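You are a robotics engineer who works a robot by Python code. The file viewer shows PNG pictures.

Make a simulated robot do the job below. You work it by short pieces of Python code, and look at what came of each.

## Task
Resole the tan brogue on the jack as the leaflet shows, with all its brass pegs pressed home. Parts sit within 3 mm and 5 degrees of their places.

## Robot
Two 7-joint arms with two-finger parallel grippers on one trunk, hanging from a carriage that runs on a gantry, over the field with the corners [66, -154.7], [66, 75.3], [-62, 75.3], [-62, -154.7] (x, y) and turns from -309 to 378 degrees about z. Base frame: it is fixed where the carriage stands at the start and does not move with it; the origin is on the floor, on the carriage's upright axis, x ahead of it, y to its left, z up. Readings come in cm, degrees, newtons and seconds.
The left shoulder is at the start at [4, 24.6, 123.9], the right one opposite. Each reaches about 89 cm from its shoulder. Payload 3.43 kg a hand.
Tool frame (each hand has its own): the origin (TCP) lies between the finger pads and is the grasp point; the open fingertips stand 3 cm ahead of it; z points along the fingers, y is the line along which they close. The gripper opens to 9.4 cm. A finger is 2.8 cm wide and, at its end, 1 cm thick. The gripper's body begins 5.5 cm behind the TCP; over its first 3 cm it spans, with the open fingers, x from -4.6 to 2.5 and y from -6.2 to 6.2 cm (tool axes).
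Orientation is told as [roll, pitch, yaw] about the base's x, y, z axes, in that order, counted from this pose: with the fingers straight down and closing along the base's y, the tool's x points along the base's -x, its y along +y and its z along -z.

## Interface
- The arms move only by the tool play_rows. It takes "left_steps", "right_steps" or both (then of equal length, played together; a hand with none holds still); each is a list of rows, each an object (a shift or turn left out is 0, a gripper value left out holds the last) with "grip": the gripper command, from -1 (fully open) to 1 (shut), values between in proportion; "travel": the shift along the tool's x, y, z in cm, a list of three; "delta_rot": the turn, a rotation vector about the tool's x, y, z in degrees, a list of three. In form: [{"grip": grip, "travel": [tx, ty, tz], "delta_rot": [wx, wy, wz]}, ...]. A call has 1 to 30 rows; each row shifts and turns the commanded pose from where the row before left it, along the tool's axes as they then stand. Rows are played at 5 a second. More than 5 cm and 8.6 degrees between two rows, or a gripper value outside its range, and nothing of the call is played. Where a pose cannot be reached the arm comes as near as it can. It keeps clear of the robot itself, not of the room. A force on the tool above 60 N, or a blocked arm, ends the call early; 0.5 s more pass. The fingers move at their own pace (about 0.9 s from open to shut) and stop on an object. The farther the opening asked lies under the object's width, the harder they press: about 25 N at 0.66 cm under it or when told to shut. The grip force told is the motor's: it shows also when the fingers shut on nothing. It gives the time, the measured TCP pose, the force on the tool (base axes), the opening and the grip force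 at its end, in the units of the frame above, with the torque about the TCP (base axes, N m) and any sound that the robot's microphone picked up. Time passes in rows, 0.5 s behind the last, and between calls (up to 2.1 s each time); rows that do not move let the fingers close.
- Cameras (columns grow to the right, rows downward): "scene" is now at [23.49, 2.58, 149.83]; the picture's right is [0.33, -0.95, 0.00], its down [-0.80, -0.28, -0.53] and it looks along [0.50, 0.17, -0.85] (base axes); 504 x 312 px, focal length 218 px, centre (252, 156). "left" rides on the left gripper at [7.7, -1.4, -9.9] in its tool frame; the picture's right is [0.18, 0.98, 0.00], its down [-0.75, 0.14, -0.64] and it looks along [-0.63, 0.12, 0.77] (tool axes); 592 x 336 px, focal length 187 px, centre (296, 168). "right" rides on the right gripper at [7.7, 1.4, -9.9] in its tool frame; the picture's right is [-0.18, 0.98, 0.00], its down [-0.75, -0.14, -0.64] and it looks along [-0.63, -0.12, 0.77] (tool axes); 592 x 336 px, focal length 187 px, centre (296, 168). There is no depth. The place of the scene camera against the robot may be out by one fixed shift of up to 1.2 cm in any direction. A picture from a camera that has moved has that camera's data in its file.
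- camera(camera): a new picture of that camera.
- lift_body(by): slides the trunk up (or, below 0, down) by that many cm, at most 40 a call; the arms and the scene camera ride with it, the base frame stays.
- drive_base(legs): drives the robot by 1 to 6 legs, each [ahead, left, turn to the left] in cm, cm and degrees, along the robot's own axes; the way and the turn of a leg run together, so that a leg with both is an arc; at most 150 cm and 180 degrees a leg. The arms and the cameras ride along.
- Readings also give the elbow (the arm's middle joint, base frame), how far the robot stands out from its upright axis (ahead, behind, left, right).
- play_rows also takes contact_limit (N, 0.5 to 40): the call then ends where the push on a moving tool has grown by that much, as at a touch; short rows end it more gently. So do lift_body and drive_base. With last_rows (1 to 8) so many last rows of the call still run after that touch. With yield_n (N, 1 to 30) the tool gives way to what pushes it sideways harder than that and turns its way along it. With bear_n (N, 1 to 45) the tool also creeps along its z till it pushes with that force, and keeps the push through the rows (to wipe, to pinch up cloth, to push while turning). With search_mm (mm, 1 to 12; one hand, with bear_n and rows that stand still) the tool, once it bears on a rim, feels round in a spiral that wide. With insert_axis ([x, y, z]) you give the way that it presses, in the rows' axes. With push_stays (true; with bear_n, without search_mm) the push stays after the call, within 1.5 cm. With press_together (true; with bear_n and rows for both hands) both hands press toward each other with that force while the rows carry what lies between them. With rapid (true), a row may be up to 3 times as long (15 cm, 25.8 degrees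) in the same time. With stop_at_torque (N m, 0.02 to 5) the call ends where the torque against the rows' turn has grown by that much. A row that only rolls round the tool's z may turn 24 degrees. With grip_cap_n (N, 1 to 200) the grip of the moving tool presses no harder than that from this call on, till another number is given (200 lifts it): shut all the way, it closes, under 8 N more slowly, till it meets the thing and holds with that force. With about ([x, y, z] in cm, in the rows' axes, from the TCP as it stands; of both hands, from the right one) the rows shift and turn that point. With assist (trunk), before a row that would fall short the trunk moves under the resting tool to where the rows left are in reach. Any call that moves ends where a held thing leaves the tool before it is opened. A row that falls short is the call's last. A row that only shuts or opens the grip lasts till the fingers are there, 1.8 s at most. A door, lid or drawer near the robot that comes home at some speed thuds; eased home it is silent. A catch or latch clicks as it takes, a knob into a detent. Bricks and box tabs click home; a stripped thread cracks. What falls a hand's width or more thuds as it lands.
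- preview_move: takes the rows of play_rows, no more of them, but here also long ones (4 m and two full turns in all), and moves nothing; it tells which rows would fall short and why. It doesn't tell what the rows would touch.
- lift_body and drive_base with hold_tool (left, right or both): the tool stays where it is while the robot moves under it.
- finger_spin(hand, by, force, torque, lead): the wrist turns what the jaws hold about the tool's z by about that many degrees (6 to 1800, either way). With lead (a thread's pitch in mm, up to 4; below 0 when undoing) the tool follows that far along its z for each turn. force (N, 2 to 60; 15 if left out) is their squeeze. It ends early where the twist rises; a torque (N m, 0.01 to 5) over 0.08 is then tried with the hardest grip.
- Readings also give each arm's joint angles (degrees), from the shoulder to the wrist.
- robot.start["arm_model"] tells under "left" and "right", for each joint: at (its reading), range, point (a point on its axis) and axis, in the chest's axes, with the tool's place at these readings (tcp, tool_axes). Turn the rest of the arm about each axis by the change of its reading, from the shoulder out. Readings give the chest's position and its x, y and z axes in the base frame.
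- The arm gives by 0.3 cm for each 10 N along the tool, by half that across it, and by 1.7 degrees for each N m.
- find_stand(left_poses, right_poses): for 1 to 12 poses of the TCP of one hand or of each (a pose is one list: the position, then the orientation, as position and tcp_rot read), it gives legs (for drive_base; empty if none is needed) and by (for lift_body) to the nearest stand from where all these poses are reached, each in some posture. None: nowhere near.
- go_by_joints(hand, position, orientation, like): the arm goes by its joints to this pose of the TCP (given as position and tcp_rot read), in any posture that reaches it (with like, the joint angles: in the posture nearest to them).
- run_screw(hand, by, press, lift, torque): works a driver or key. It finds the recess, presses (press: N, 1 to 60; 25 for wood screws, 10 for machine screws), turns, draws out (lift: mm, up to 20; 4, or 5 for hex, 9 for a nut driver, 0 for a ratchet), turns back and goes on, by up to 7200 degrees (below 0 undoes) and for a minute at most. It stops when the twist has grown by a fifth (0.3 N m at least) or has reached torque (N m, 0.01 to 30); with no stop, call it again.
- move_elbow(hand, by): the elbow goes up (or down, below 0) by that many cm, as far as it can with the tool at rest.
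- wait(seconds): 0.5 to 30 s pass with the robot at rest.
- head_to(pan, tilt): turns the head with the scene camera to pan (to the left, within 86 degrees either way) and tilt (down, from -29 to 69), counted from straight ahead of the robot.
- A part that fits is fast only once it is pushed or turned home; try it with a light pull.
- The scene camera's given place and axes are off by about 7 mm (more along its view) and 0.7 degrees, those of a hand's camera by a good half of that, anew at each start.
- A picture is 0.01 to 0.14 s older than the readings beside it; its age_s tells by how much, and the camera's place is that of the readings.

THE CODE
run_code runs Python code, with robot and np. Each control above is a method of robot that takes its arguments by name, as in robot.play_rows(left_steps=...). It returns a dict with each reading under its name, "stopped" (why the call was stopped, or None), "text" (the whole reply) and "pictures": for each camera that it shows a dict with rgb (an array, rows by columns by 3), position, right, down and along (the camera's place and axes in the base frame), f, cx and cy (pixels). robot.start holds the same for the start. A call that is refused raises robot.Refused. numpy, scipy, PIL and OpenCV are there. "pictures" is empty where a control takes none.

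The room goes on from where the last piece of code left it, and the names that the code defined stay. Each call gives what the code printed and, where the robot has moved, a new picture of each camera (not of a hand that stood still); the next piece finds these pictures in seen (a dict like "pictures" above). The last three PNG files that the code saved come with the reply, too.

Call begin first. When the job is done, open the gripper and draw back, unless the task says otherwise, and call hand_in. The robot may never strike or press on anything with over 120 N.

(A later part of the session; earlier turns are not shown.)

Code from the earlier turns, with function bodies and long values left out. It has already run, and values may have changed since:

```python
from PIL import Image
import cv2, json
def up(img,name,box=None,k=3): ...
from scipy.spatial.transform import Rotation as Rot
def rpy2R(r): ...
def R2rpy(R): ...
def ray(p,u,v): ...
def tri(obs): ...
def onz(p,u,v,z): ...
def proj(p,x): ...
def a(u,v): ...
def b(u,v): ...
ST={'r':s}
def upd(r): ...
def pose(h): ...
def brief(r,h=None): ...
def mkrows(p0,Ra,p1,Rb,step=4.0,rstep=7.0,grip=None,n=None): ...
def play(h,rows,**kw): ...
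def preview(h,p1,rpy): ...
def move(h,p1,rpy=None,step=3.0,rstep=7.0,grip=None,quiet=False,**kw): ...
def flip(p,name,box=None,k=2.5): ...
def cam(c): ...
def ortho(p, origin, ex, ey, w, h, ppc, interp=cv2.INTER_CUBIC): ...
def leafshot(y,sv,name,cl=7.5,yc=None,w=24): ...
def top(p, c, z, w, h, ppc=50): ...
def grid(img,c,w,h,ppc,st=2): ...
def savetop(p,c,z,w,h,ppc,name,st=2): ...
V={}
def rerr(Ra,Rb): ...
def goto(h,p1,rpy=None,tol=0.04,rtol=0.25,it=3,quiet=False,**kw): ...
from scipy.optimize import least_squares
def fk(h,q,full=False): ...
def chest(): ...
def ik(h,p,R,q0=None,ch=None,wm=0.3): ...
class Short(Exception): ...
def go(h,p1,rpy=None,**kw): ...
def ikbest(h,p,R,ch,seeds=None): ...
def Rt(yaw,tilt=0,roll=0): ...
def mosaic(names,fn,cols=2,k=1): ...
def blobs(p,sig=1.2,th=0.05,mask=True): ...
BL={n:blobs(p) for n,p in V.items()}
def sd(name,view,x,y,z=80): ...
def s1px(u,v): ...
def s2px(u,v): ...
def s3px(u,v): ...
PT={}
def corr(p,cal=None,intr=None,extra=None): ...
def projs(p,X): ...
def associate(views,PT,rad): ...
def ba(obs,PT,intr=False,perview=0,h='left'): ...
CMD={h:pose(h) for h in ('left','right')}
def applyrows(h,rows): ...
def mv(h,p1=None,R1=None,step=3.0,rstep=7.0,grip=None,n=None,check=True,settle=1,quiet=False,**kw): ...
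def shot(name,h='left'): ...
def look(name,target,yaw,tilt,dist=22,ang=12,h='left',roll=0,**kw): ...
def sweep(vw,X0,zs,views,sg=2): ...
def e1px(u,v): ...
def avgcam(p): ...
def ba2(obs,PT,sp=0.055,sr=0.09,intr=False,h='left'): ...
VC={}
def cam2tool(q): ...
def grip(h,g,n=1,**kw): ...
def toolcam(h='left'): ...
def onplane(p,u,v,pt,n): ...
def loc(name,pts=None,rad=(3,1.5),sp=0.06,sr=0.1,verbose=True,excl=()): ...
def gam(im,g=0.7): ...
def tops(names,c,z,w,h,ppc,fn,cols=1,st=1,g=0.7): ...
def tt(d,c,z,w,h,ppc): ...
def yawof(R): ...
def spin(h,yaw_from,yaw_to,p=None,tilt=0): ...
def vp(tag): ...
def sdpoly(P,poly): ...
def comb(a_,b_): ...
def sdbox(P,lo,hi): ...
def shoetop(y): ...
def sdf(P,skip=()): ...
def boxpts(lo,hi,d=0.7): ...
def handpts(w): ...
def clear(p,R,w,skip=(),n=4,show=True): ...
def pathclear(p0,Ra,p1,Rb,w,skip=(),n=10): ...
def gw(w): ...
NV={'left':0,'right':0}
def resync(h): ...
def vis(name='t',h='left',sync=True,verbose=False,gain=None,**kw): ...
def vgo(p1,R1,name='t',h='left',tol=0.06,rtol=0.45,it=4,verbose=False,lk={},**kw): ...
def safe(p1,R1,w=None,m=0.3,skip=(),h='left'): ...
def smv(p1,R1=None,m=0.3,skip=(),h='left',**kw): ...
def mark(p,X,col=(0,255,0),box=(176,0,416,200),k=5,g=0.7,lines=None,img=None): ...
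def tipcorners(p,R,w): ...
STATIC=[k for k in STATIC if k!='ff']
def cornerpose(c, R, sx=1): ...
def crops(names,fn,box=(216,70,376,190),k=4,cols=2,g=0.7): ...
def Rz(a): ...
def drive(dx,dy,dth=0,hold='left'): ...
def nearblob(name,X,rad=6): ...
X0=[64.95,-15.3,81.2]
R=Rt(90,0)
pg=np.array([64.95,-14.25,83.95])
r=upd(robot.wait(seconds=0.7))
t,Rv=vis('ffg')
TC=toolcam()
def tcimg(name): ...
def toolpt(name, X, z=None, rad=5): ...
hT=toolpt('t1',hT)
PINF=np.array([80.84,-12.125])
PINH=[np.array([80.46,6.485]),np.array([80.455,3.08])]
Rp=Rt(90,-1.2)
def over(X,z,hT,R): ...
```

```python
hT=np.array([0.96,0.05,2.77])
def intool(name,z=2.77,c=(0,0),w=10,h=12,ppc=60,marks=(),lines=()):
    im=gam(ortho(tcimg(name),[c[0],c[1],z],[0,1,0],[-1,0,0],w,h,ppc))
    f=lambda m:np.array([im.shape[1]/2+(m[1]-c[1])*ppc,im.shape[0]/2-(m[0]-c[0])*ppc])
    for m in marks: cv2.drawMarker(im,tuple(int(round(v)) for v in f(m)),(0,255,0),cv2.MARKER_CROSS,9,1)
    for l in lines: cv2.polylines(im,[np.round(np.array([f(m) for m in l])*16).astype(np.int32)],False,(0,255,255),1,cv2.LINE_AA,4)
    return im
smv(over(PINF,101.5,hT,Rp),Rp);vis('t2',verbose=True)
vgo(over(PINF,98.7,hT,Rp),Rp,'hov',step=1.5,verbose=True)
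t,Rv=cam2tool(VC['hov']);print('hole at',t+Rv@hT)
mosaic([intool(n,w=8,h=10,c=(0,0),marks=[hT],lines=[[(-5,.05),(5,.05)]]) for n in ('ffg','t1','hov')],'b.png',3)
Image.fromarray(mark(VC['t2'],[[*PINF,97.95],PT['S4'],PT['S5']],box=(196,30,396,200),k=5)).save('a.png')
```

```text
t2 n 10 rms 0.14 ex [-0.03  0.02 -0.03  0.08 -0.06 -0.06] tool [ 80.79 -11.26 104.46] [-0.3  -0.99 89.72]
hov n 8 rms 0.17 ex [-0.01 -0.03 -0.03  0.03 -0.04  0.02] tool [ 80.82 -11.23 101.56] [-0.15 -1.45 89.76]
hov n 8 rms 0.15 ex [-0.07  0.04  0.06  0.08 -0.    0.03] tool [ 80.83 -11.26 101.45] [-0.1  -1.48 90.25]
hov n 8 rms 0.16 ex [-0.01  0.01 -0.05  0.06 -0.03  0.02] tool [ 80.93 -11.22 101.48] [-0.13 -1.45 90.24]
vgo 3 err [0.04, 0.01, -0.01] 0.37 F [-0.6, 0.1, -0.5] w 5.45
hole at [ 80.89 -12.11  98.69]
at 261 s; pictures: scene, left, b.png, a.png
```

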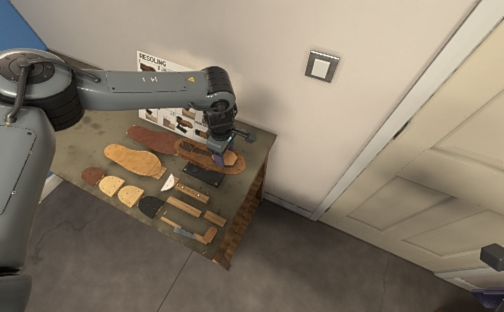

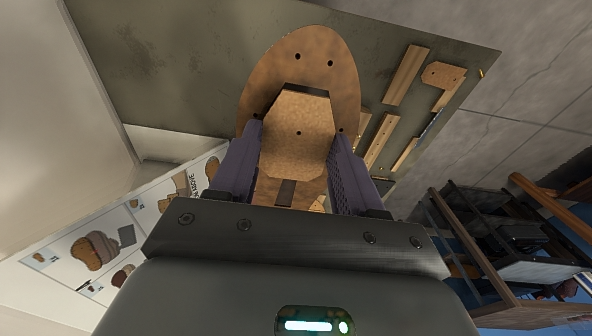

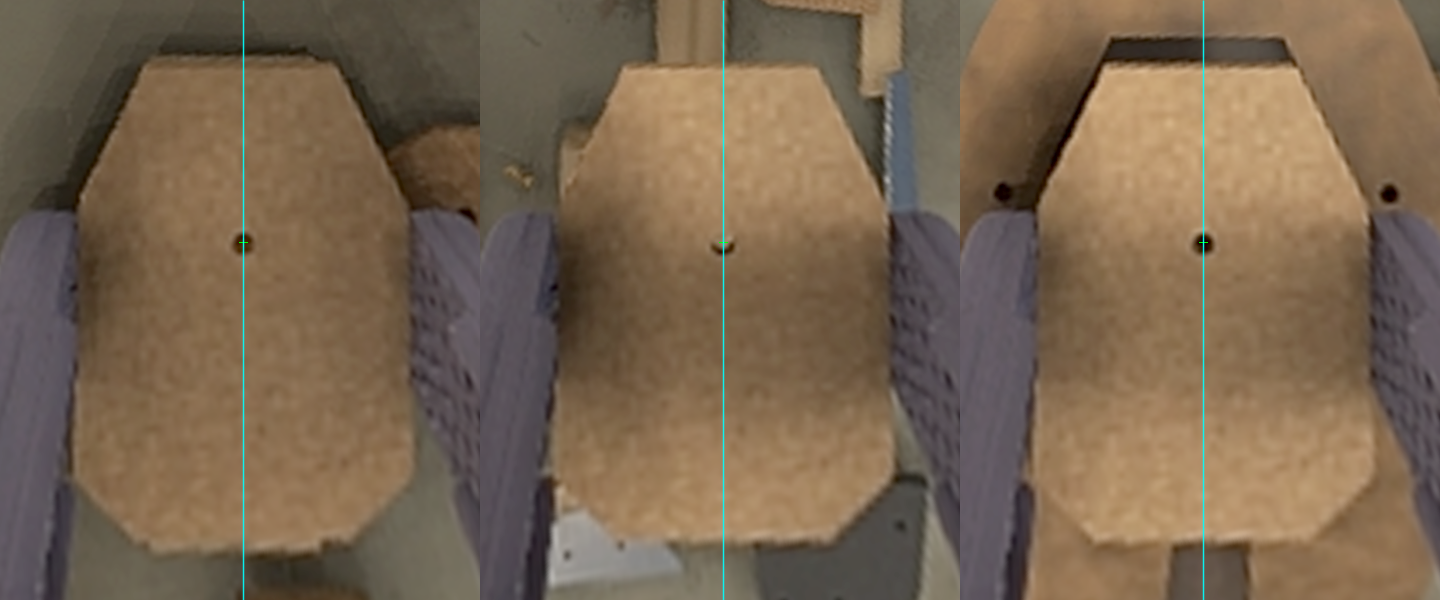

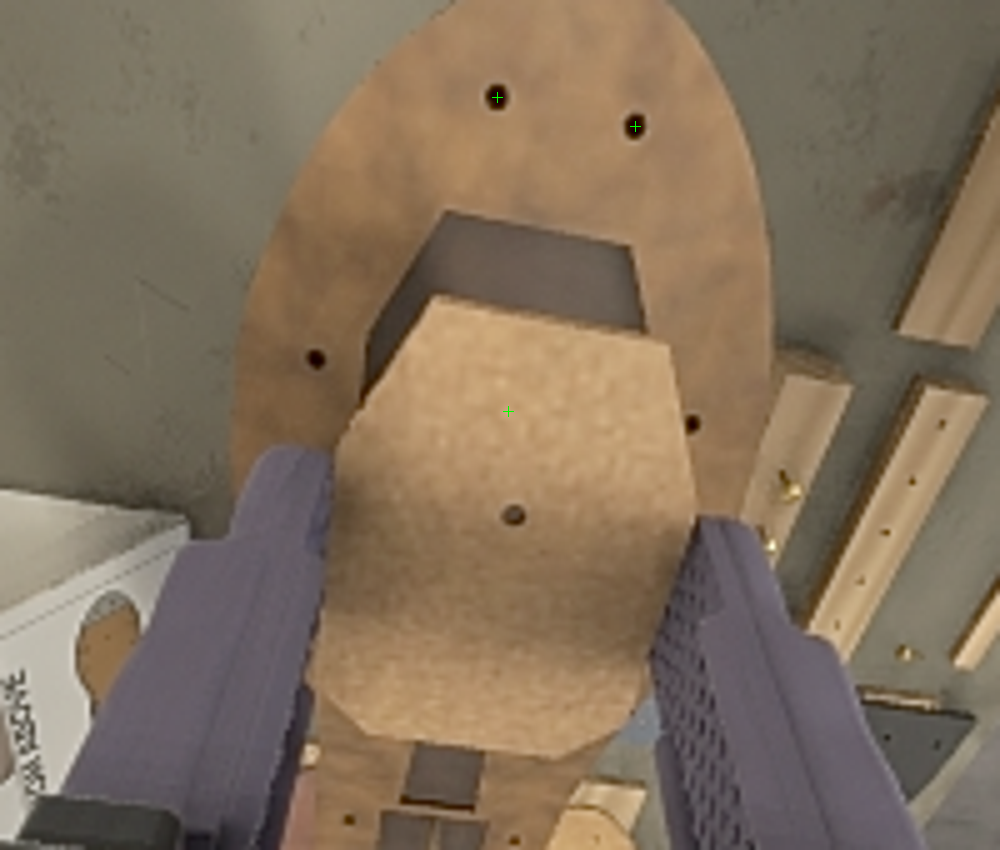

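```python
r=mv('left',over(PINF,97.2,hT,Rp),Rp,n=12,contact_limit=3.0)
t,Rv=vis('t1',verbose=True);print('hole at',t+Rv@hT)
mosaic([intool(n,w=10,h=12,c=(0,0),marks=[hT]) for n in ('t1',)],'b.png',1)
```

```text
left t 263.9 pos [81.01, -11.36, 100.31] rot [0.2, -1.2, 89.8] F [-0.7, 0.6, -0.3] T [-0.02, -0.02, 0.0] w 5.45 g 7.9 stop stopped in row 12 (left hand): the force on the tool changed by as much as was asked; the commanded pose now lies on the row's line, as far along as the tool got
    cmd [ 81.01 -11.36 100.31] meas-cmd [0. 0. 0.] rot err 0.0 q [98.3, 37.1, -118.6, 84.6, -68.0, 8.2, -132.8]
t1 n 6 rms 0.14 ex [ 0.04  0.06 -0.01  0.07 -0.13  0.06] tool [ 81.06 -11.25 100.3 ] [ 0.11 -1.2  89.97]
hole at [ 81.   -12.15  97.51]
at 264 s; pictures: scene, left, b.png
```

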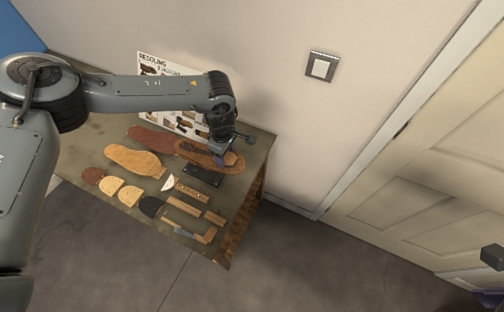

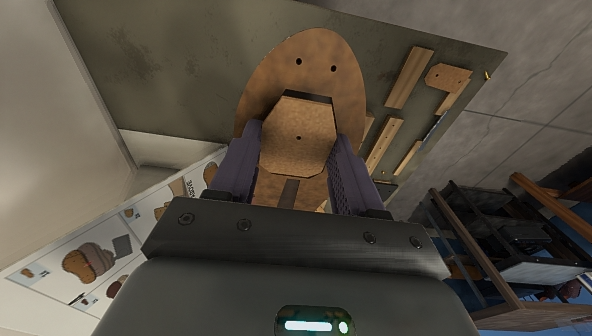

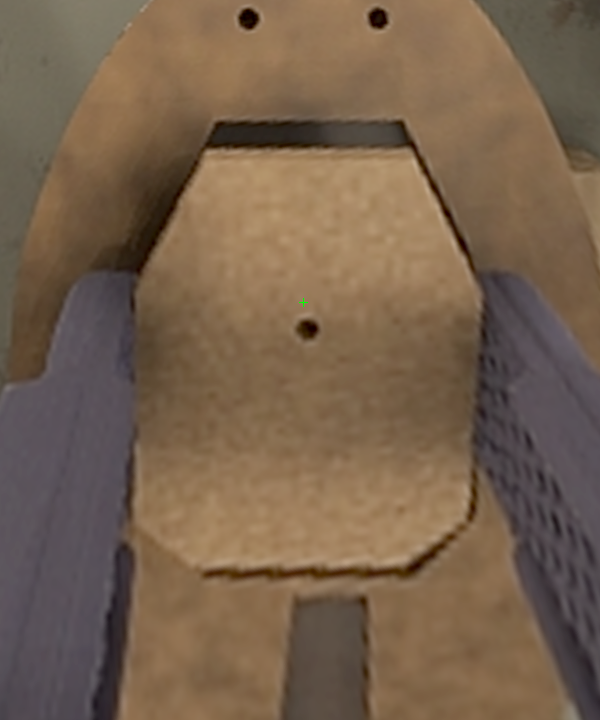

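```python
def tpx(u,v,w=10,h=12,ppc=60,z=2.77,c=(0,0)):
    u=u%int(w*ppc);v=v%int(h*ppc)
    return proj(TC,[c[0]+(h*ppc/2-v)/ppc,c[1]+(u-w*ppc/2)/ppc,z])
def pnp(cam_,M,uv,p0,R0_,prior=(1,20)):
    M=np.array(M,float);uv=np.array(uv,float)
    def f(x):
        R=Rot.from_rotvec(x[3:],degrees=True).as_matrix()@R0_
        return np.r_[((projs(cam_,M@R.T+p0+x[:3])[0]-uv)/0.3).ravel(),x[:3]/prior[0],x[3:]/prior[1]]
    o=least_squares(f,np.zeros(6));x=o.x
    return p0+x[:3],Rot.from_rotvec(x[3:],degrees=True).as_matrix()@R0_,np.abs(o.fun[:-6]).max()*0.3
# model from the hover picture (tool axes), heights from the earlier triangulation
hv=[(1203,243),(1104,66),(1298,68),(1095,541),(1312,541),(1034,482),(1376,478)];dz=[0,.24,.24,.25,.25,.12,.12]
FM=np.array([onz(TC,*tpx(u,v,8,10),2.77+d) for (u,v),d in zip(hv,dz)])-hT;print(FM)
uv=[tpx(*a_) for a_ in [(307,329),(204,153),(413,154),(203,571),(411,569),(136,527),(472,514)]]
pf,Rf,e=pnp(TC,FM,uv,hT,np.eye(3));print(pf,Rot.from_matrix(Rf).as_rotvec(degrees=True),e)
print('world',(FM@Rf.T+pf)@Rv.T+t,' hole bottom',t+Rv@(pf+Rf@[0,0,.3]))
```

```text
[[-0.01  0.   -0.  ]
 [ 2.86 -1.65  0.24]
 [ 2.83  1.64  0.24]
 [-5.21 -1.81  0.25]
 [-5.21  1.88  0.25]
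 [-4.1  -2.83  0.12]
 [-4.03  2.92  0.12]]
[0.89 0.07 2.27] [ 0.51 11.37 -0.65] 0.737170669624021
world [[ 80.98 -12.08  98.01]
 [ 82.66 -14.93  98.29]
 [ 79.37 -14.93  98.27]
 [ 82.73  -6.98  96.86]
 [ 79.05  -7.02  96.83]
 [ 83.77  -8.04  97.19]
 [ 78.01  -8.18  97.16]]  hole bottom [ 80.98 -12.14  97.72]
at 264 s; pictures: none, as the robot has not moved
```

```python
def rel(d,h='left',settle=2,**kw):
    kw.setdefault('quiet',True);kw.setdefault('check',False)
    return mv(h,CMD[h][0]+np.array(d,float),settle=settle,**kw)
r=rel([-0.15,0,0]);brief(r,'left');print(r.get('left_mean force'))
t,Rv=vis('t2',verbose=True)
mosaic([intool(n,w=10,h=12,c=(0,0),marks=[hT]) for n in ('t1','t2')],'b.png',2)
```

```text
left t 264.5 pos [80.78, -11.12, 100.41] rot [0.2, -1.2, 89.8] F [-0.6, 0.7, 0.1] T [0.0, -0.01, -0.03] w 5.45 g 8.2 stop None
[0.05, 0.22, 0.4]
t2 n 6 rms 0.15 ex [-0.01 -0.02 -0.    0.01 -0.07  0.1 ] tool [ 80.83 -11.15 100.37] [ 0.11 -1.17 89.97]
at 265 s; pictures: scene, b.png
```

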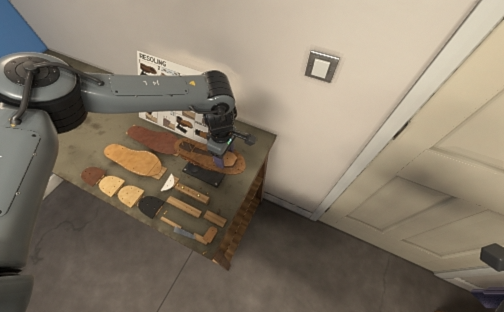

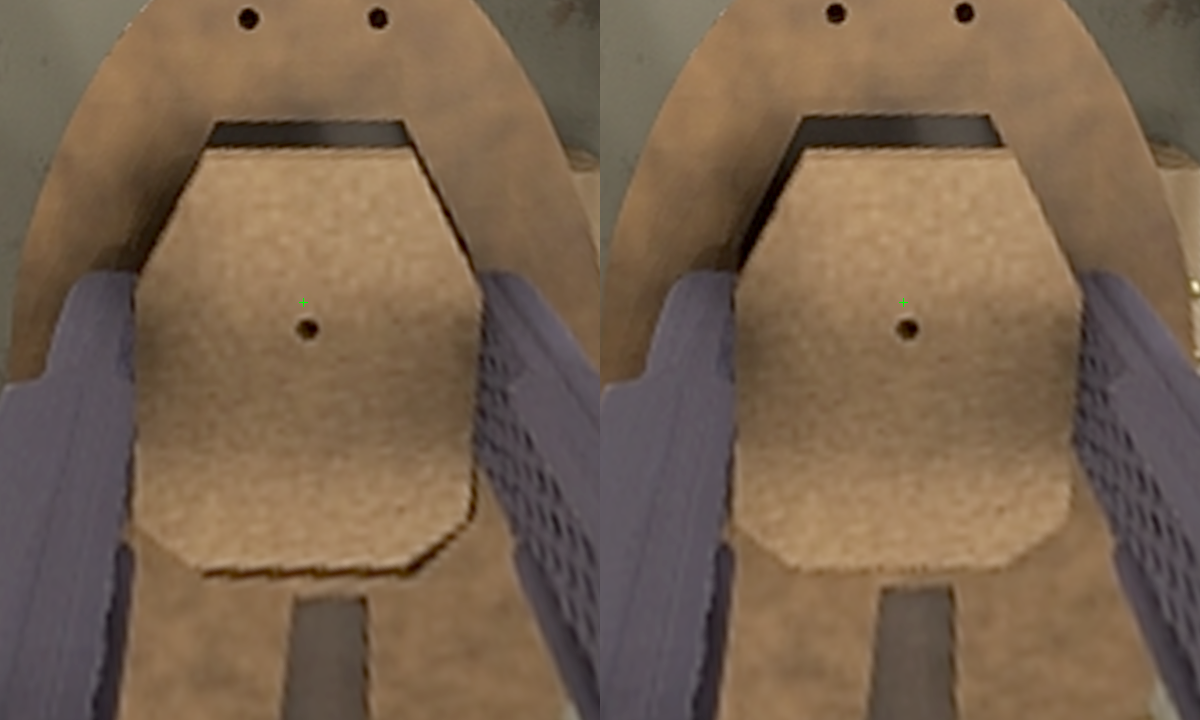

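```python
rel([0,0,3],step=1)
Rl=Rt(90,0)@Rot.from_rotvec([0,-12.3,0],degrees=True).as_matrix();pf2=np.array([0.97,0.07,2.1])
print(R2rpy(Rl))
pl=np.array([65.4,-15.15,81.2])-Rl@pf2
smv([68,-15,104],Rl);smv(pl+[0,0,4],Rl);vis('t1')
vgo(pl+[0,0,0.8],Rl,step=1.5,tol=0.1)
r=mv('left',pl+[0,0,0.15],Rl,n=5,contact_limit=2.0);shot('t1')
r=grip('left',gw(6.5));upd(robot.wait(seconds=0.5))
rel([0,0,3],step=1.5)
smv([65.4,-14.3,88],Rt(90,0));vis('ffb1')
tops(['ffb1'],(64,-14),81.2,12,10,55,'a.png',cols=1)
```

```text
[  0.  -12.3  90. ]
vgo 2 err [0.03, -0.07, 0.03] 0.2 F [0.6, 0.0, -0.7] w 5.45
left t 272.2 pos [65.47, -14.87, 83.59] rot [0.2, -12.4, 89.9] F [0.0, -0.6, -0.3] T [-0.06, 0.03, 0.02] w 5.45 g 9.1 stop None
    cmd [ 65.47 -14.65  83.61] meas-cmd [ 0.   -0.22 -0.02] rot err 0.23 q [80.2, 31.4, -126.4, 98.8, -61.7, -18.9, -111.9]
at 275 s; pictures: scene, left, a.png
```

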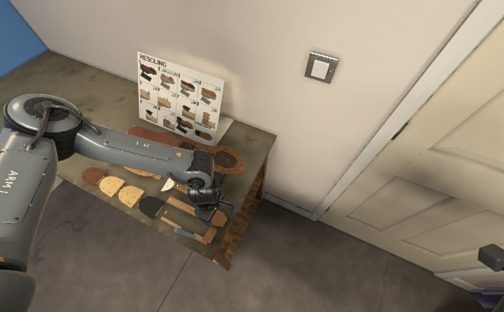

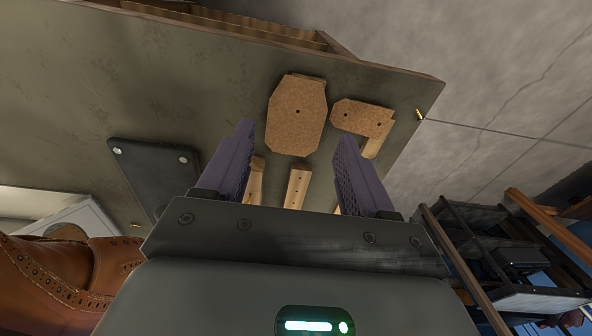

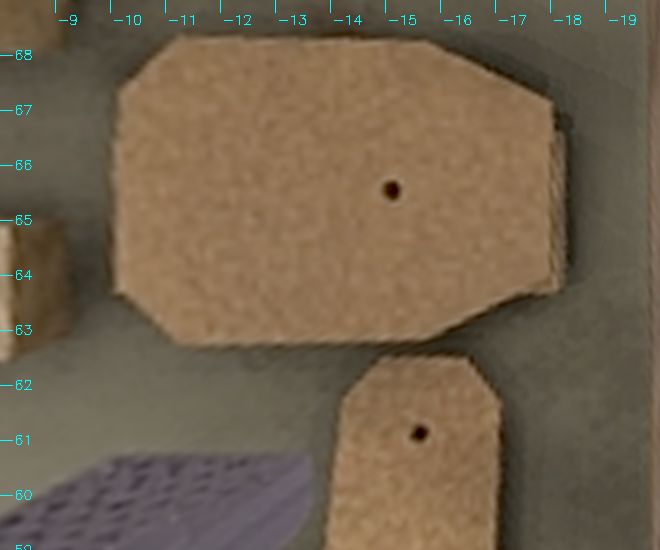

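```python
smv([66,-14,104]);smv([80.8,-11.2,104],Rt(90,0));vis()
base=np.array([80.8,-11.2,103.0])
def errv():
    t,R=vis('t',sync=False);return np.r_[t-CMD['left'][0],Rot.from_matrix(R@CMD['left'][1].T).as_rotvec(degrees=True)]
for mode in ('plain','contact'):
    for rep in range(2):
        mv('left',base+[0,0,1],quiet=True,check=False,settle=2);print(mode,'top',errv())
        for k in range(1,7):
            kw={'contact_limit':4} if mode=='contact' else {}
            mv('left',base+[0,0,1-0.3*k],quiet=True,check=False,settle=0,n=1,**kw);e=errv()
            upd(robot.wait(seconds=1.0));print('   ',k,e,errv()[:3])
```

```text
plain top [-0.    0.08 -0.04  0.04 -0.04 -0.04]
    1 [ 0.01  0.07  0.03  0.01 -0.06 -0.06] [0.01 0.07 0.02]
    2 [-0.04 -0.06 -0.03  0.03 -0.01 -0.06] [-0.03 -0.06  0.01]
    3 [-0.03 -0.05 -0.    0.06 -0.03 -0.04] [-0.05 -0.05 -0.01]
    4 [-0.07 -0.06 -0.01  0.15 -0.06 -0.03] [-0.05 -0.07  0.02]
    5 [-0.04 -0.06  0.08  0.05 -0.06 -0.1 ] [-0.04 -0.05  0.09]
    6 [-0.04 -0.06  0.12  0.01 -0.11 -0.09] [-0.04 -0.05  0.13]
plain top [-0.07  0.08  0.08 -0.03 -0.06 -0.05]
    1 [-0.11 -0.08  0.05  0.05 -0.02 -0.07] [-0.11 -0.05  0.06]
    2 [-0.11 -0.03  0.13 -0.02  0.   -0.06] [-0.08 -0.08  0.13]
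    3 [-0.08 -0.08  0.13  0.06 -0.03 -0.02] [-0.09 -0.08  0.11]
    4 [-0.07 -0.14  0.06  0.18 -0.08  0.  ] [-0.04 -0.17  0.09]
    5 [-0.03 -0.16  0.04  0.07 -0.09 -0.07] [-0.04 -0.16  0.02]
    6 [-0.04 -0.17 -0.    0.02 -0.05 -0.03] [-0.04 -0.15  0.01]
contact top [-0.07 -0.19 -0.04  0.05 -0.01 -0.06]
    1 [ 0.02 -0.15 -0.    0.06 -0.05 -0.03] [ 0.01 -0.15  0.02]
    2 [-0.03 -0.28  0.06  0.07 -0.06 -0.07] [-0.02 -0.28  0.08]
    3 [ 0.07 -0.24  0.06  0.09 -0.02 -0.07] [ 0.08 -0.22  0.07]
    4 [ 0.03 -0.14  0.06  0.13 -0.05 -0.05] [ 0.03 -0.13  0.05]
    5 [ 0.17 -0.18  0.    0.04 -0.07 -0.14] [ 0.17 -0.16  0.  ]
    6 [ 0.17 -0.16  0.09 -0.04 -0.07 -0.16] [ 0.17 -0.15  0.09]
contact top [ 0.12 -0.12  0.01  0.01 -0.05 -0.03]
    1 [ 0.07 -0.02 -0.03  0.05 -0.02 -0.09] [ 0.08 -0.02  0.  ]
    2 [ 0.02 -0.17 -0.02  0.03 -0.04 -0.04] [ 0.03 -0.14 -0.  ]
    3 [-0.08 -0.1  -0.03  0.2  -0.08  0.02] [-0.02 -0.12 -0.01]
    4 [-0.02 -0.13  0.06  0.06 -0.08 -0.1 ] [-0.01 -0.13  0.05]
    5 [-0.02 -0.13  0.15  0.1  -0.05 -0.09] [-0.02 -0.13  0.15]
    6 [-0.03 -0.12  0.1   0.04 -0.08 -0.1 ] [-0.02 -0.12  0.11]
at 319 s; pictures: scene, left
```

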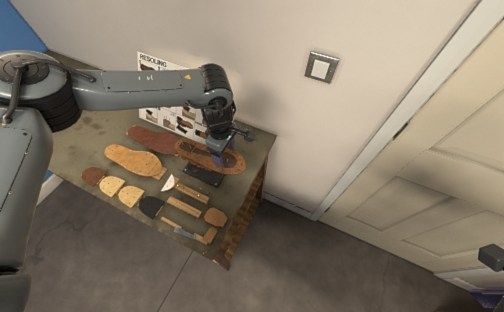

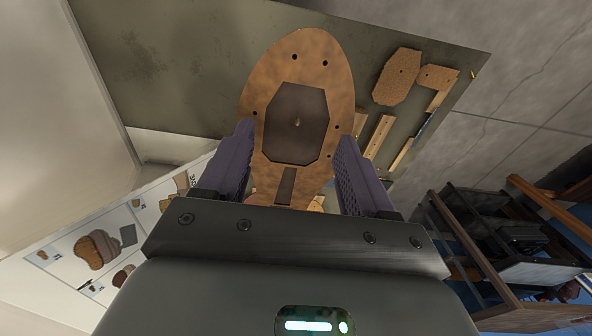

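```python
def vis(name='t',h='left',sync=True,verbose=False,gain=0.8,rgain=0.25,**kw):
    shot(name,h);q=loc(name,verbose=verbose,**kw);t,R=cam2tool(q)
    if sync:
        if NV[h]==0: gain=1;rgain=0.7
        NV[h]+=1;p0,Ra=CMD[h];CMD[h]=(p0+gain*(t-p0),Rot.from_rotvec(rgain*Rot.from_matrix(R@Ra.T).as_rotvec()).as_matrix()@Ra)
    return t,R
def align(xT,X,R1,name='hov',h='left',tol=0.035,ztol=0.07,it=12,lk={},verbose=False,step=1.0):
    # bring tool-frame point xT to world point X
    xT=np.array(xT,float);X=np.array(X,float)
    r=mv(h,X-R1@xT,R1,settle=1,quiet=True,step=step)
    for i in range(it):
        if r['stopped']: print('stopped');return None
        t,R=vis(name,h,sync=False,verbose=verbose,**lk);e=t+R@xT-X
        if np.linalg.norm(e[:2])<tol and abs(e[2])<ztol or i==it-1: break
        d=-e*0.85
        if abs(e[2])<ztol*0.6: d[2]=0
        r=mv(h,CMD[h][0]+d,n=1,settle=1,quiet=True,check=False)
    CMD[h]=(t+R@xT-CMD[h][1]@xT,CMD[h][1])
    print('align',i+1,'err',e.round(3).tolist(),'rot',Rot.from_matrix(R@R1.T).as_rotvec(degrees=True),'F',r[h+'_wrist_force'])
    return t,R
def force(h='left',s=0.8):
    r=upd(robot.wait(seconds=s));return np.array(r.get(h+'_mean force',r[h+'_wrist_force']))
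STATIC=[k for k in STATIC if k!='ff']
R=Rt(90,0)
smv([66,-14,102]);smv([65.55,-14.1,87],R);vis('ffb2')
X0=[65.55,-15.12,81.2];Xh,e=tri([(VC[n],*nearblob(n,X0)) for n in ('ffb1','ffb2')]);print(Xh,onz(VC['ffb2'],*nearblob('ffb2',X0),81.2))
align([0,0,3],[65.55,-14.1,80.9],R,tol=0.06,ztol=0.05)
r=grip('left',1,grip_cap_n=25);r=upd(robot.wait(seconds=0.7));brief(r,'left')
t,Rv=vis('ffg',verbose=True);Xw=onz(VC['ffg'],*nearblob('ffg',X0),81.2);hT=Rv.T@(Xw-t);print(Xw,hT)
smv([65.5,-14.1,86],step=1,m=-1);smv([66,-14,104]);Rp=Rt(90,-1.2)
smv(over(PINF,100.5,hT,Rp),Rp);vis('t2',verbose=True);print(toolpt('t2',hT))
mosaic([intool(n,z=hT[2],w=8,h=10,c=(0,0),marks=[hT],lines=[[(-5,hT[1]),(5,hT[1])]]) for n in ('ffg','t2')],'b.png',2)
```

```text
[ 65.46 -14.69  80.15] [ 65.55 -15.15  81.2 ]
align 4 err [-0.015, 0.004, 0.036] rot [ 0.04 -0.1  -0.09] F [-0.4, -0.6, -0.1]
left t 327.3 pos [65.47, -14.23, 84.0] rot [0.1, 0.1, 89.8] F [0.3, 0.2, 0.2] T [0.04, 0.0, 0.01] w 5.41 g 24.8 stop None
ffg n 2 rms 0.29 ex [ 0.06  0.09 -0.07  0.1  -0.14  0.08] tool [ 65.53 -14.1   83.94] [-0.1  -0.04 89.91]
[ 65.49 -15.16  81.2 ] [1.06 0.04 2.73]
t2 n 10 rms 0.31 ex [-0.12  0.02 -0.07  0.16 -0.2  -0.02] tool [ 80.99 -11.21 103.39] [-0.2  -1.33 89.88]
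[1.04 0.04 2.73]
at 332 s; pictures: scene, left, b.png
```

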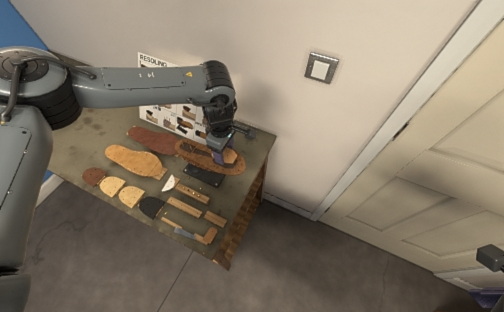

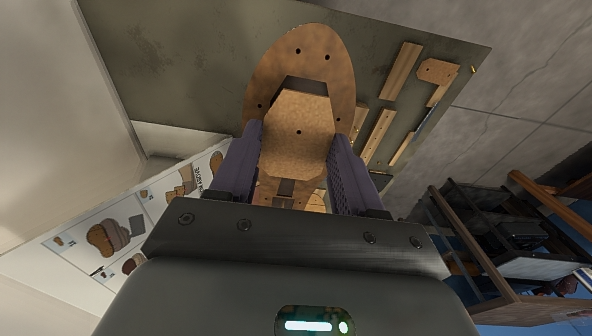

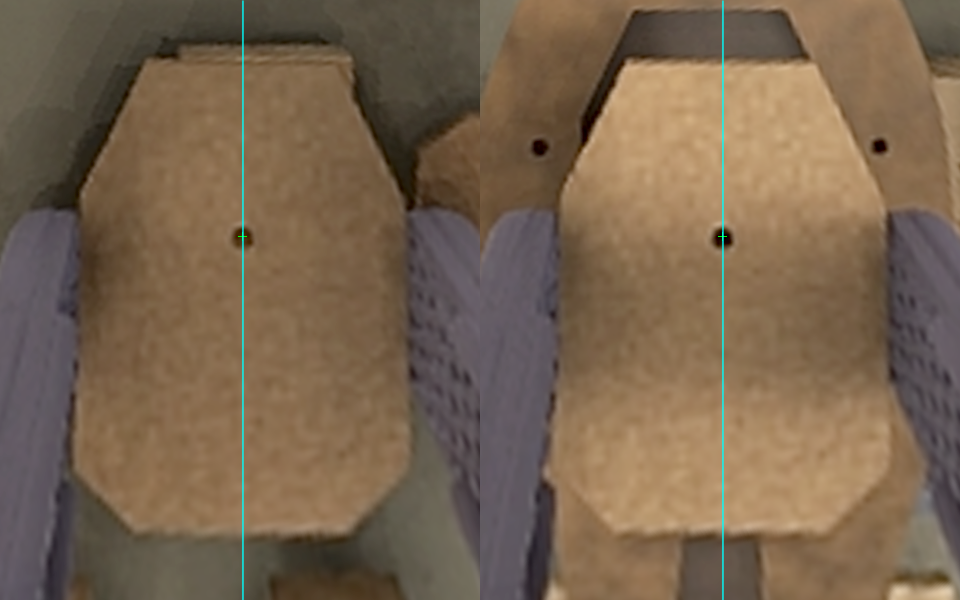

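```python
STATIC=[k for k in STATIC if k[:2]!='hf']
hT=np.array([1.05,0.04,2.73]);hB=hT+[0,0,0.3]
align(hB,[*PINF,98.12],Rp,verbose=False);loc('hov')
f0=force();r=rel([0,0,-0.42],n=1);f1=force();t,Rv=vis('t1',sync=False);print(f0,f1,t+Rv@hB)
mosaic([intool(n,z=hT[2],w=10,h=12,marks=[hT]) for n in ('hov','t1')],'b.png',2)
```

```text
align 2 err [0.012, -0.002, -0.033] rot [ 0.01 -0.03 -0.17] F [0.3, 0.4, -1.0]
hov n 6 rms 0.13 ex [ 0.05  0.05  0.06  0.1   0.08 -0.05] tool [ 80.89 -11.14 101.14] [-0.03 -1.21 89.83]
[-0.3  -0.31  0.  ] [-0.83  0.23  1.16] [ 80.84 -12.12  97.77]
at 336 s; pictures: scene, left, b.png
```

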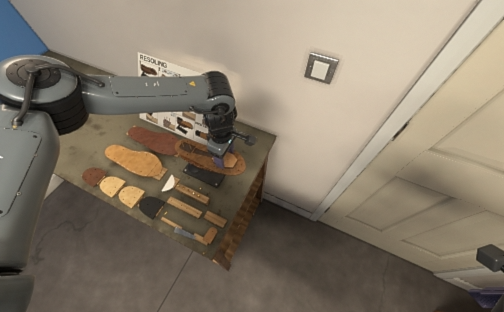

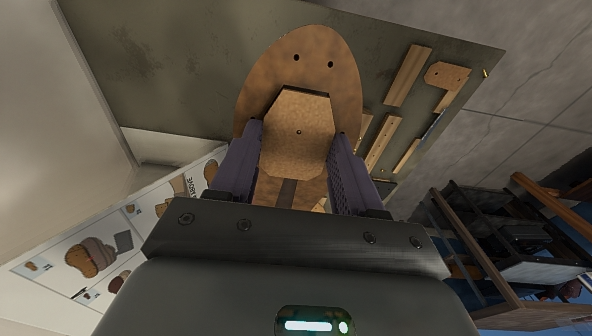

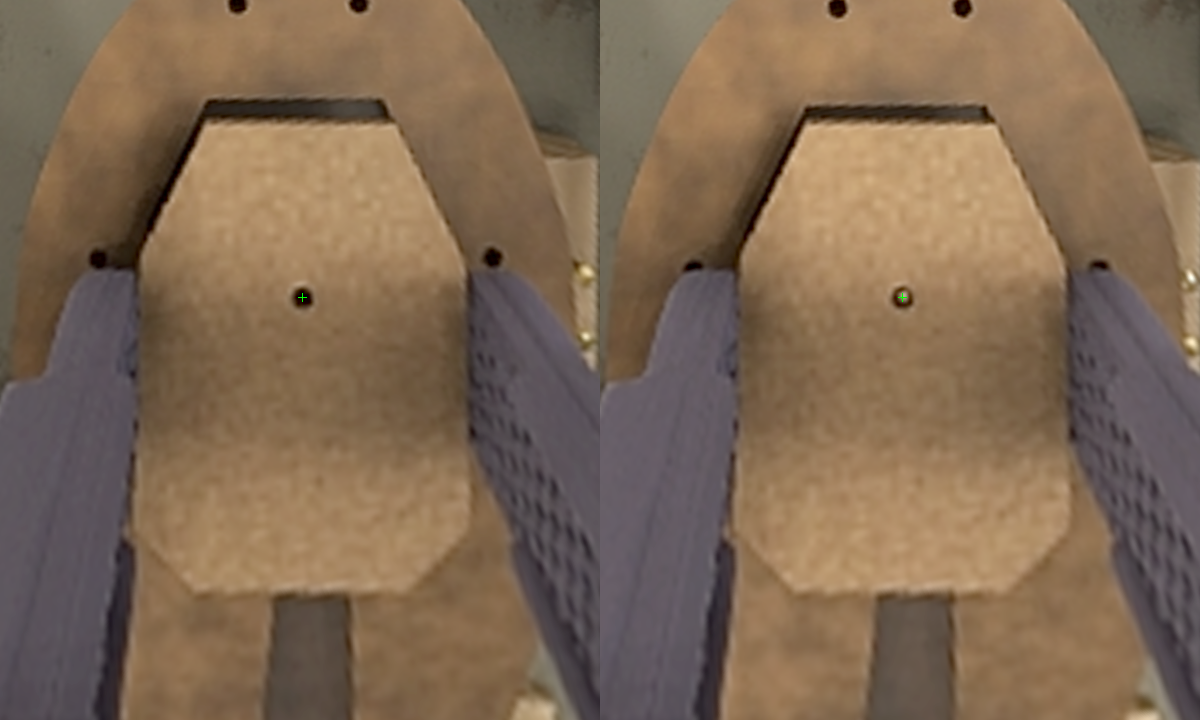

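```python
r=rel([0,0,-0.8],n=4,contact_limit=7,quiet=False);print(force());t,Rv=vis('t1',sync=False);print(t,t+Rv@hT)
r=grip('left',gw(6.3));upd(robot.wait(seconds=0.5));rel([0,0,3],step=1.5);vis('t2')
mosaic([intool('t1',z=hT[2],w=12,h=12,marks=[hT]),grid(gam(top(VC['t2'],(80.8,-11),97.1,12,12,60)),(80.8,-11),12,12,60,1)],'b.png',2)
```

```text
left t 336.9 pos [80.84, -11.11, 100.03] rot [0.0, -1.2, 89.8] F [-0.2, -0.9, 5.6] T [-0.09, 0.18, 0.0] w 5.41 g 24.6 stop None
    cmd [ 80.89 -11.14  99.92] meas-cmd [-0.05  0.03  0.11] rot err 0.2 q [96.8, 37.8, -117.4, 84.7, -68.1, 6.7, -133.3]
[-1.5  -0.18  5.74]
[ 80.84 -11.09 100.13] [ 80.8  -12.09  97.38]
at 341 s; pictures: scene, left, b.png
```

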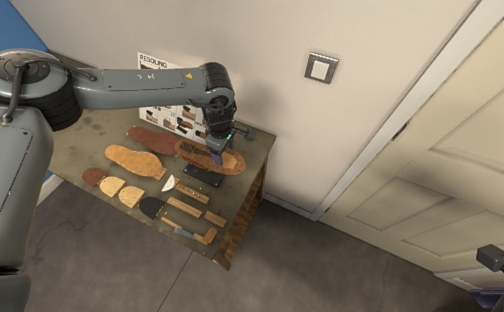

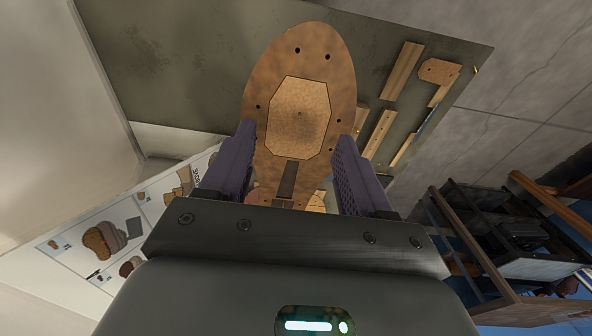

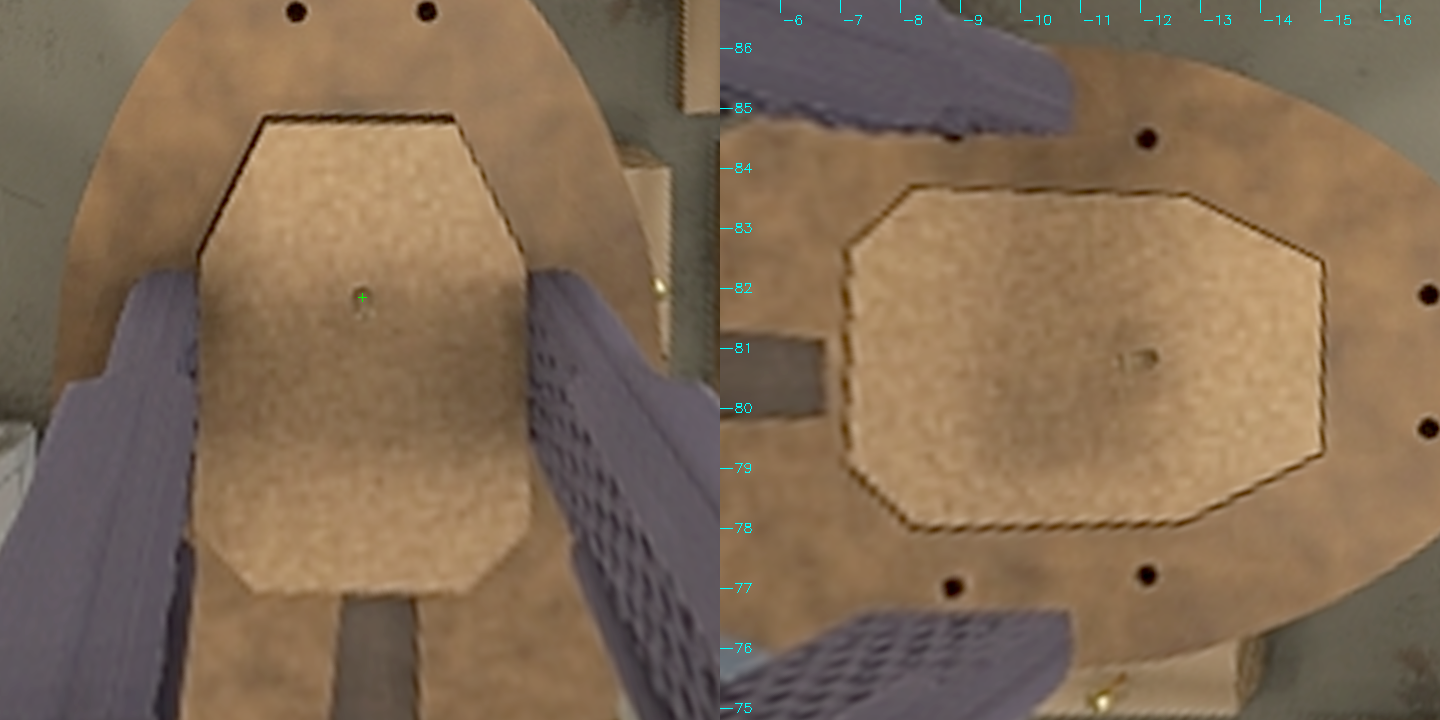

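```python
smv([78,-12,106]);smv([62,-14,102],Rt(135,0));grip('left',gw(4.4))
R=Rt(180,-9.3)
smv([58,-15.3,93],Rt(180,10));vis('hf_a',verbose=True)
smv([59.8,-15.3,87],R);vis('hf_b',verbose=True)
for k in ('hf0','hf1'):
    print(k,PT[k],[nearblob(n,PT[k]) for n in ('hf_a','hf_b')],[onz(VC[n],*nearblob(n,PT[k]),PT[k][2]) for n in ('hf_a','hf_b','t2') if nearblob(n,PT[k]) is not None])
tops(['hf_a','hf_b'],(59,-15),80.8,10,10,55,'a.png',cols=2);print(R[:,2])
```

```text
hf_a n 13 rms 0.15 ex [-0.01  0.02 -0.02  0.01  0.02 -0.02] tool [ 57.88 -15.44  93.17] [   0.36    9.83 -179.87]
hf_b n 3 rms 0.05 ex [ 0.02 -0.01  0.05  0.07  0.03  0.03] tool [ 59.67 -15.29  86.81] [   0.08   -9.4  -179.9 ]
hf0 [ 60.92 -15.36  80.52] [array([296.15,  91.66]), array([301.31, 101.75])] [array([ 60.8 , -15.38,  80.52]), array([ 60.81, -15.36,  80.52]), array([ 60.74, -15.34,  80.52])]
hf1 [ 57.56 -15.27  81.07] [array([290.84, 120.48]), array([293.55, 136.32])] [array([ 57.44, -15.3 ,  81.07]), array([ 57.39, -15.29,  81.07]), array([ 57.25, -15.24,  81.07])]
[-0.16  0.   -0.99]
at 348 s; pictures: scene, left, a.png
```

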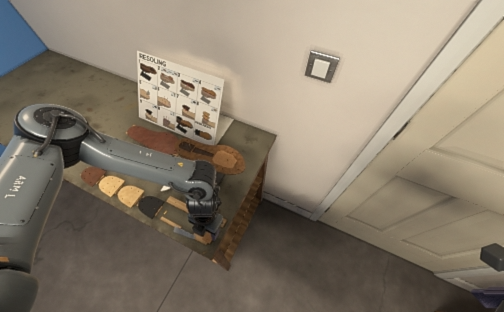

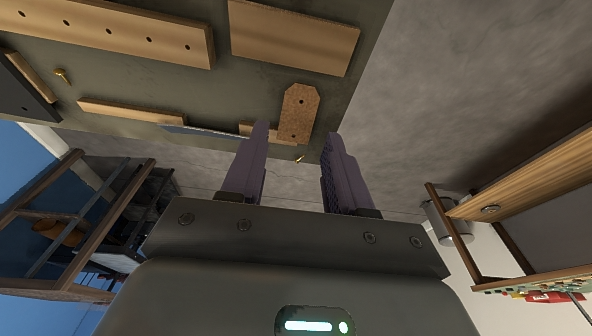

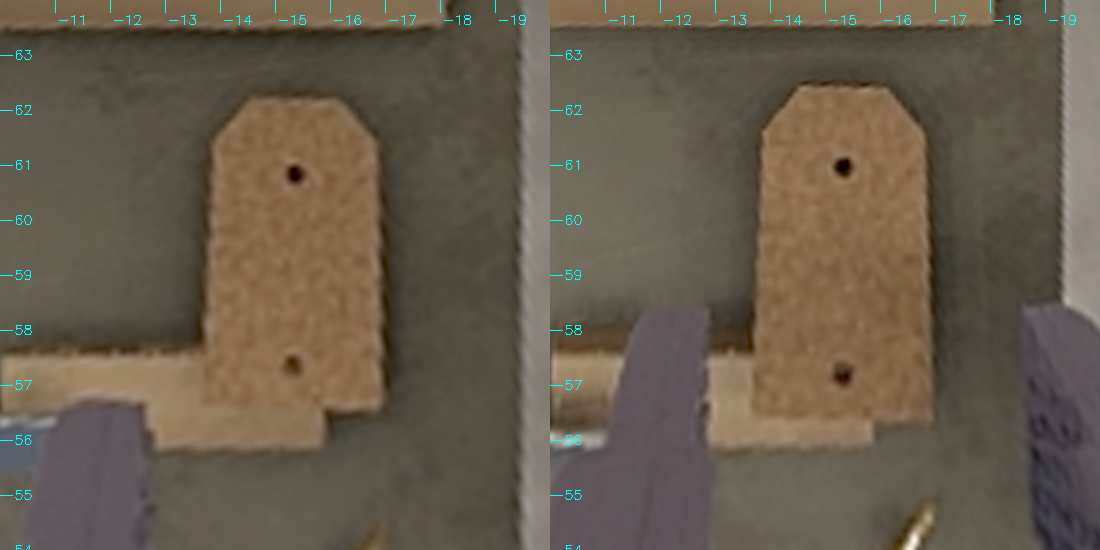

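```python
h0=np.array([60.81,-15.37,80.52]);h1=np.array([57.42,-15.29,81.06])
R=Rt(180-1.3,-9.2);c=h0+(h1-h0)*0.40+R[:,2]*0.28
align([0,0,3],c+[0,0,0.7],R,tol=0.08,ztol=0.1)
align([0,0,3],c,R,tol=0.08,ztol=0.05,it=5)
r=grip('left',1,grip_cap_n=25);r=upd(robot.wait(seconds=0.7));brief(r,'left')
t,Rv=vis('hfg',verbose=True)
HT=[Rv.T@(onz(VC['hfg'],*nearblob('hfg',X),X[2])-t) for X in (h0,h1)];print(HT,np.linalg.norm(HT[0]-HT[1]))
rel([0.1,0,1.5],step=0.7);smv([61,-15,92]);shot('t1')
mosaic([intool(n,z=HT[0][2],w=8,h=9,marks=HT,ppc=70) for n in ('hfg','t1')],'b.png',2)
```

```text
align 4 err [-0.027, 0.017, 0.021] rot [-0.18  0.29  0.08] F [0.3, -0.7, 0.2]
align 2 err [0.018, -0.045, 0.01] rot [-0.15  0.28 -0.02] F [-1.4, -0.1, -0.5]
left t 352.7 pos [59.87, -15.37, 83.39] rot [0.2, -9.5, 178.7] F [0.1, -0.3, -0.2] T [0.02, 0.04, 0.02] w 3.02 g 25.0 stop None
hfg n 1 rms 0.01 ex [ 0.02 -0.   -0.01 -0.   -0.02 -0.01] tool [ 59.92 -15.4   83.43] [  0.16  -9.47 178.65]
[array([1.34, 0.03, 2.72]), array([-2.12,  0.04,  2.75])] 3.464508353965973
at 355 s; pictures: scene, left, b.png
```

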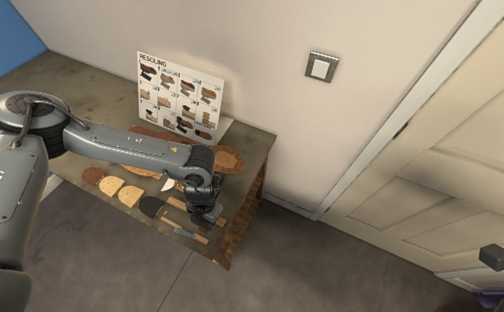

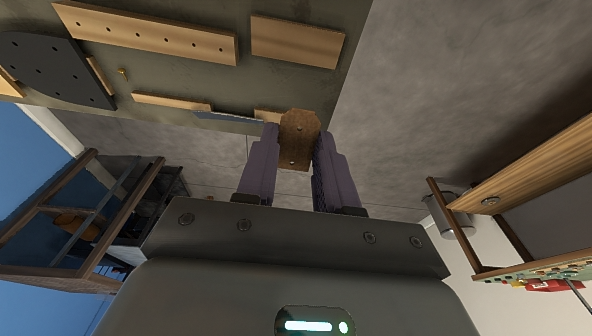

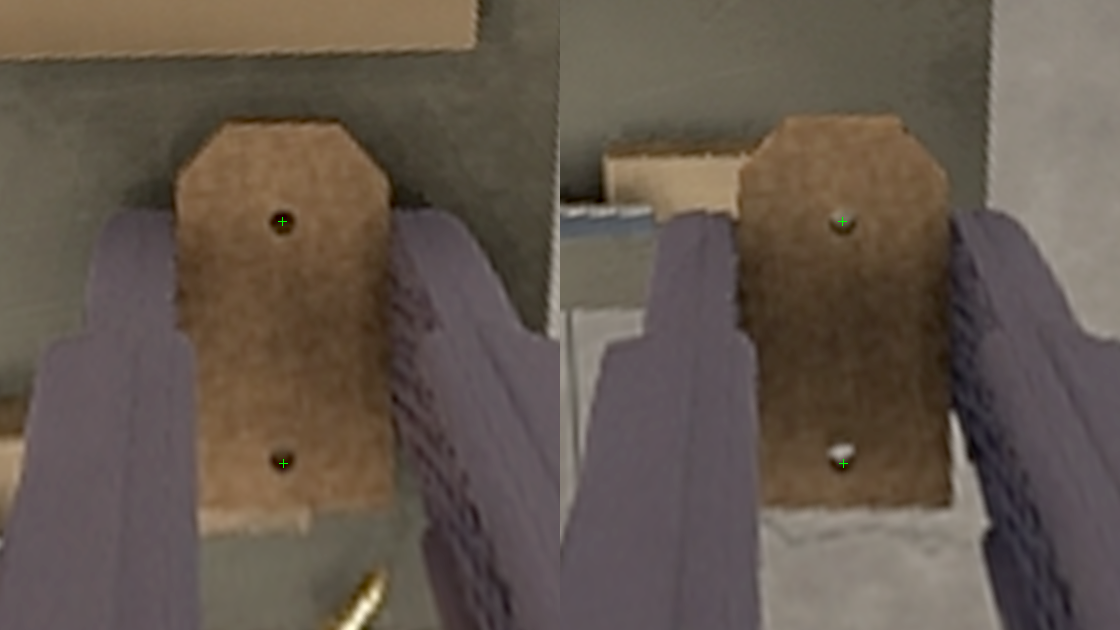

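```python
smv([64,-8,106],Rt(-135,0))
Rp=Rt(-90,-1.4);print(Rp[:,2],Rp@np.array([-1,0,0]))
smv(over(PINH[0],101.5,HT[0],Rp),Rp);vis('t2',verbose=True);print(ST['r']['left_joint angles'])
print([toolpt('t2',x) for x in HT])
mosaic([intool(n,z=HT[0][2],w=6,h=8,marks=HT,ppc=100) for n in ('hfg','t2')],'b.png',2)
```

```text
[ 0.   -0.02 -1.  ] [ 0.   -1.    0.02]
t2 n 14 rms 0.1 ex [ 0.04  0.    0.02 -0.04 -0.01 -0.1 ] tool [ 80.26   5.32 104.35] [ -0.14  -1.55 -90.33]
[101.4, 53.4, -117.1, 76.1, -73.8, 12.3, 22.3]
[array([1.27, 0.08, 2.72]), array([-2.1 ,  0.02,  2.75])]
at 359 s; pictures: scene, left, b.png
```

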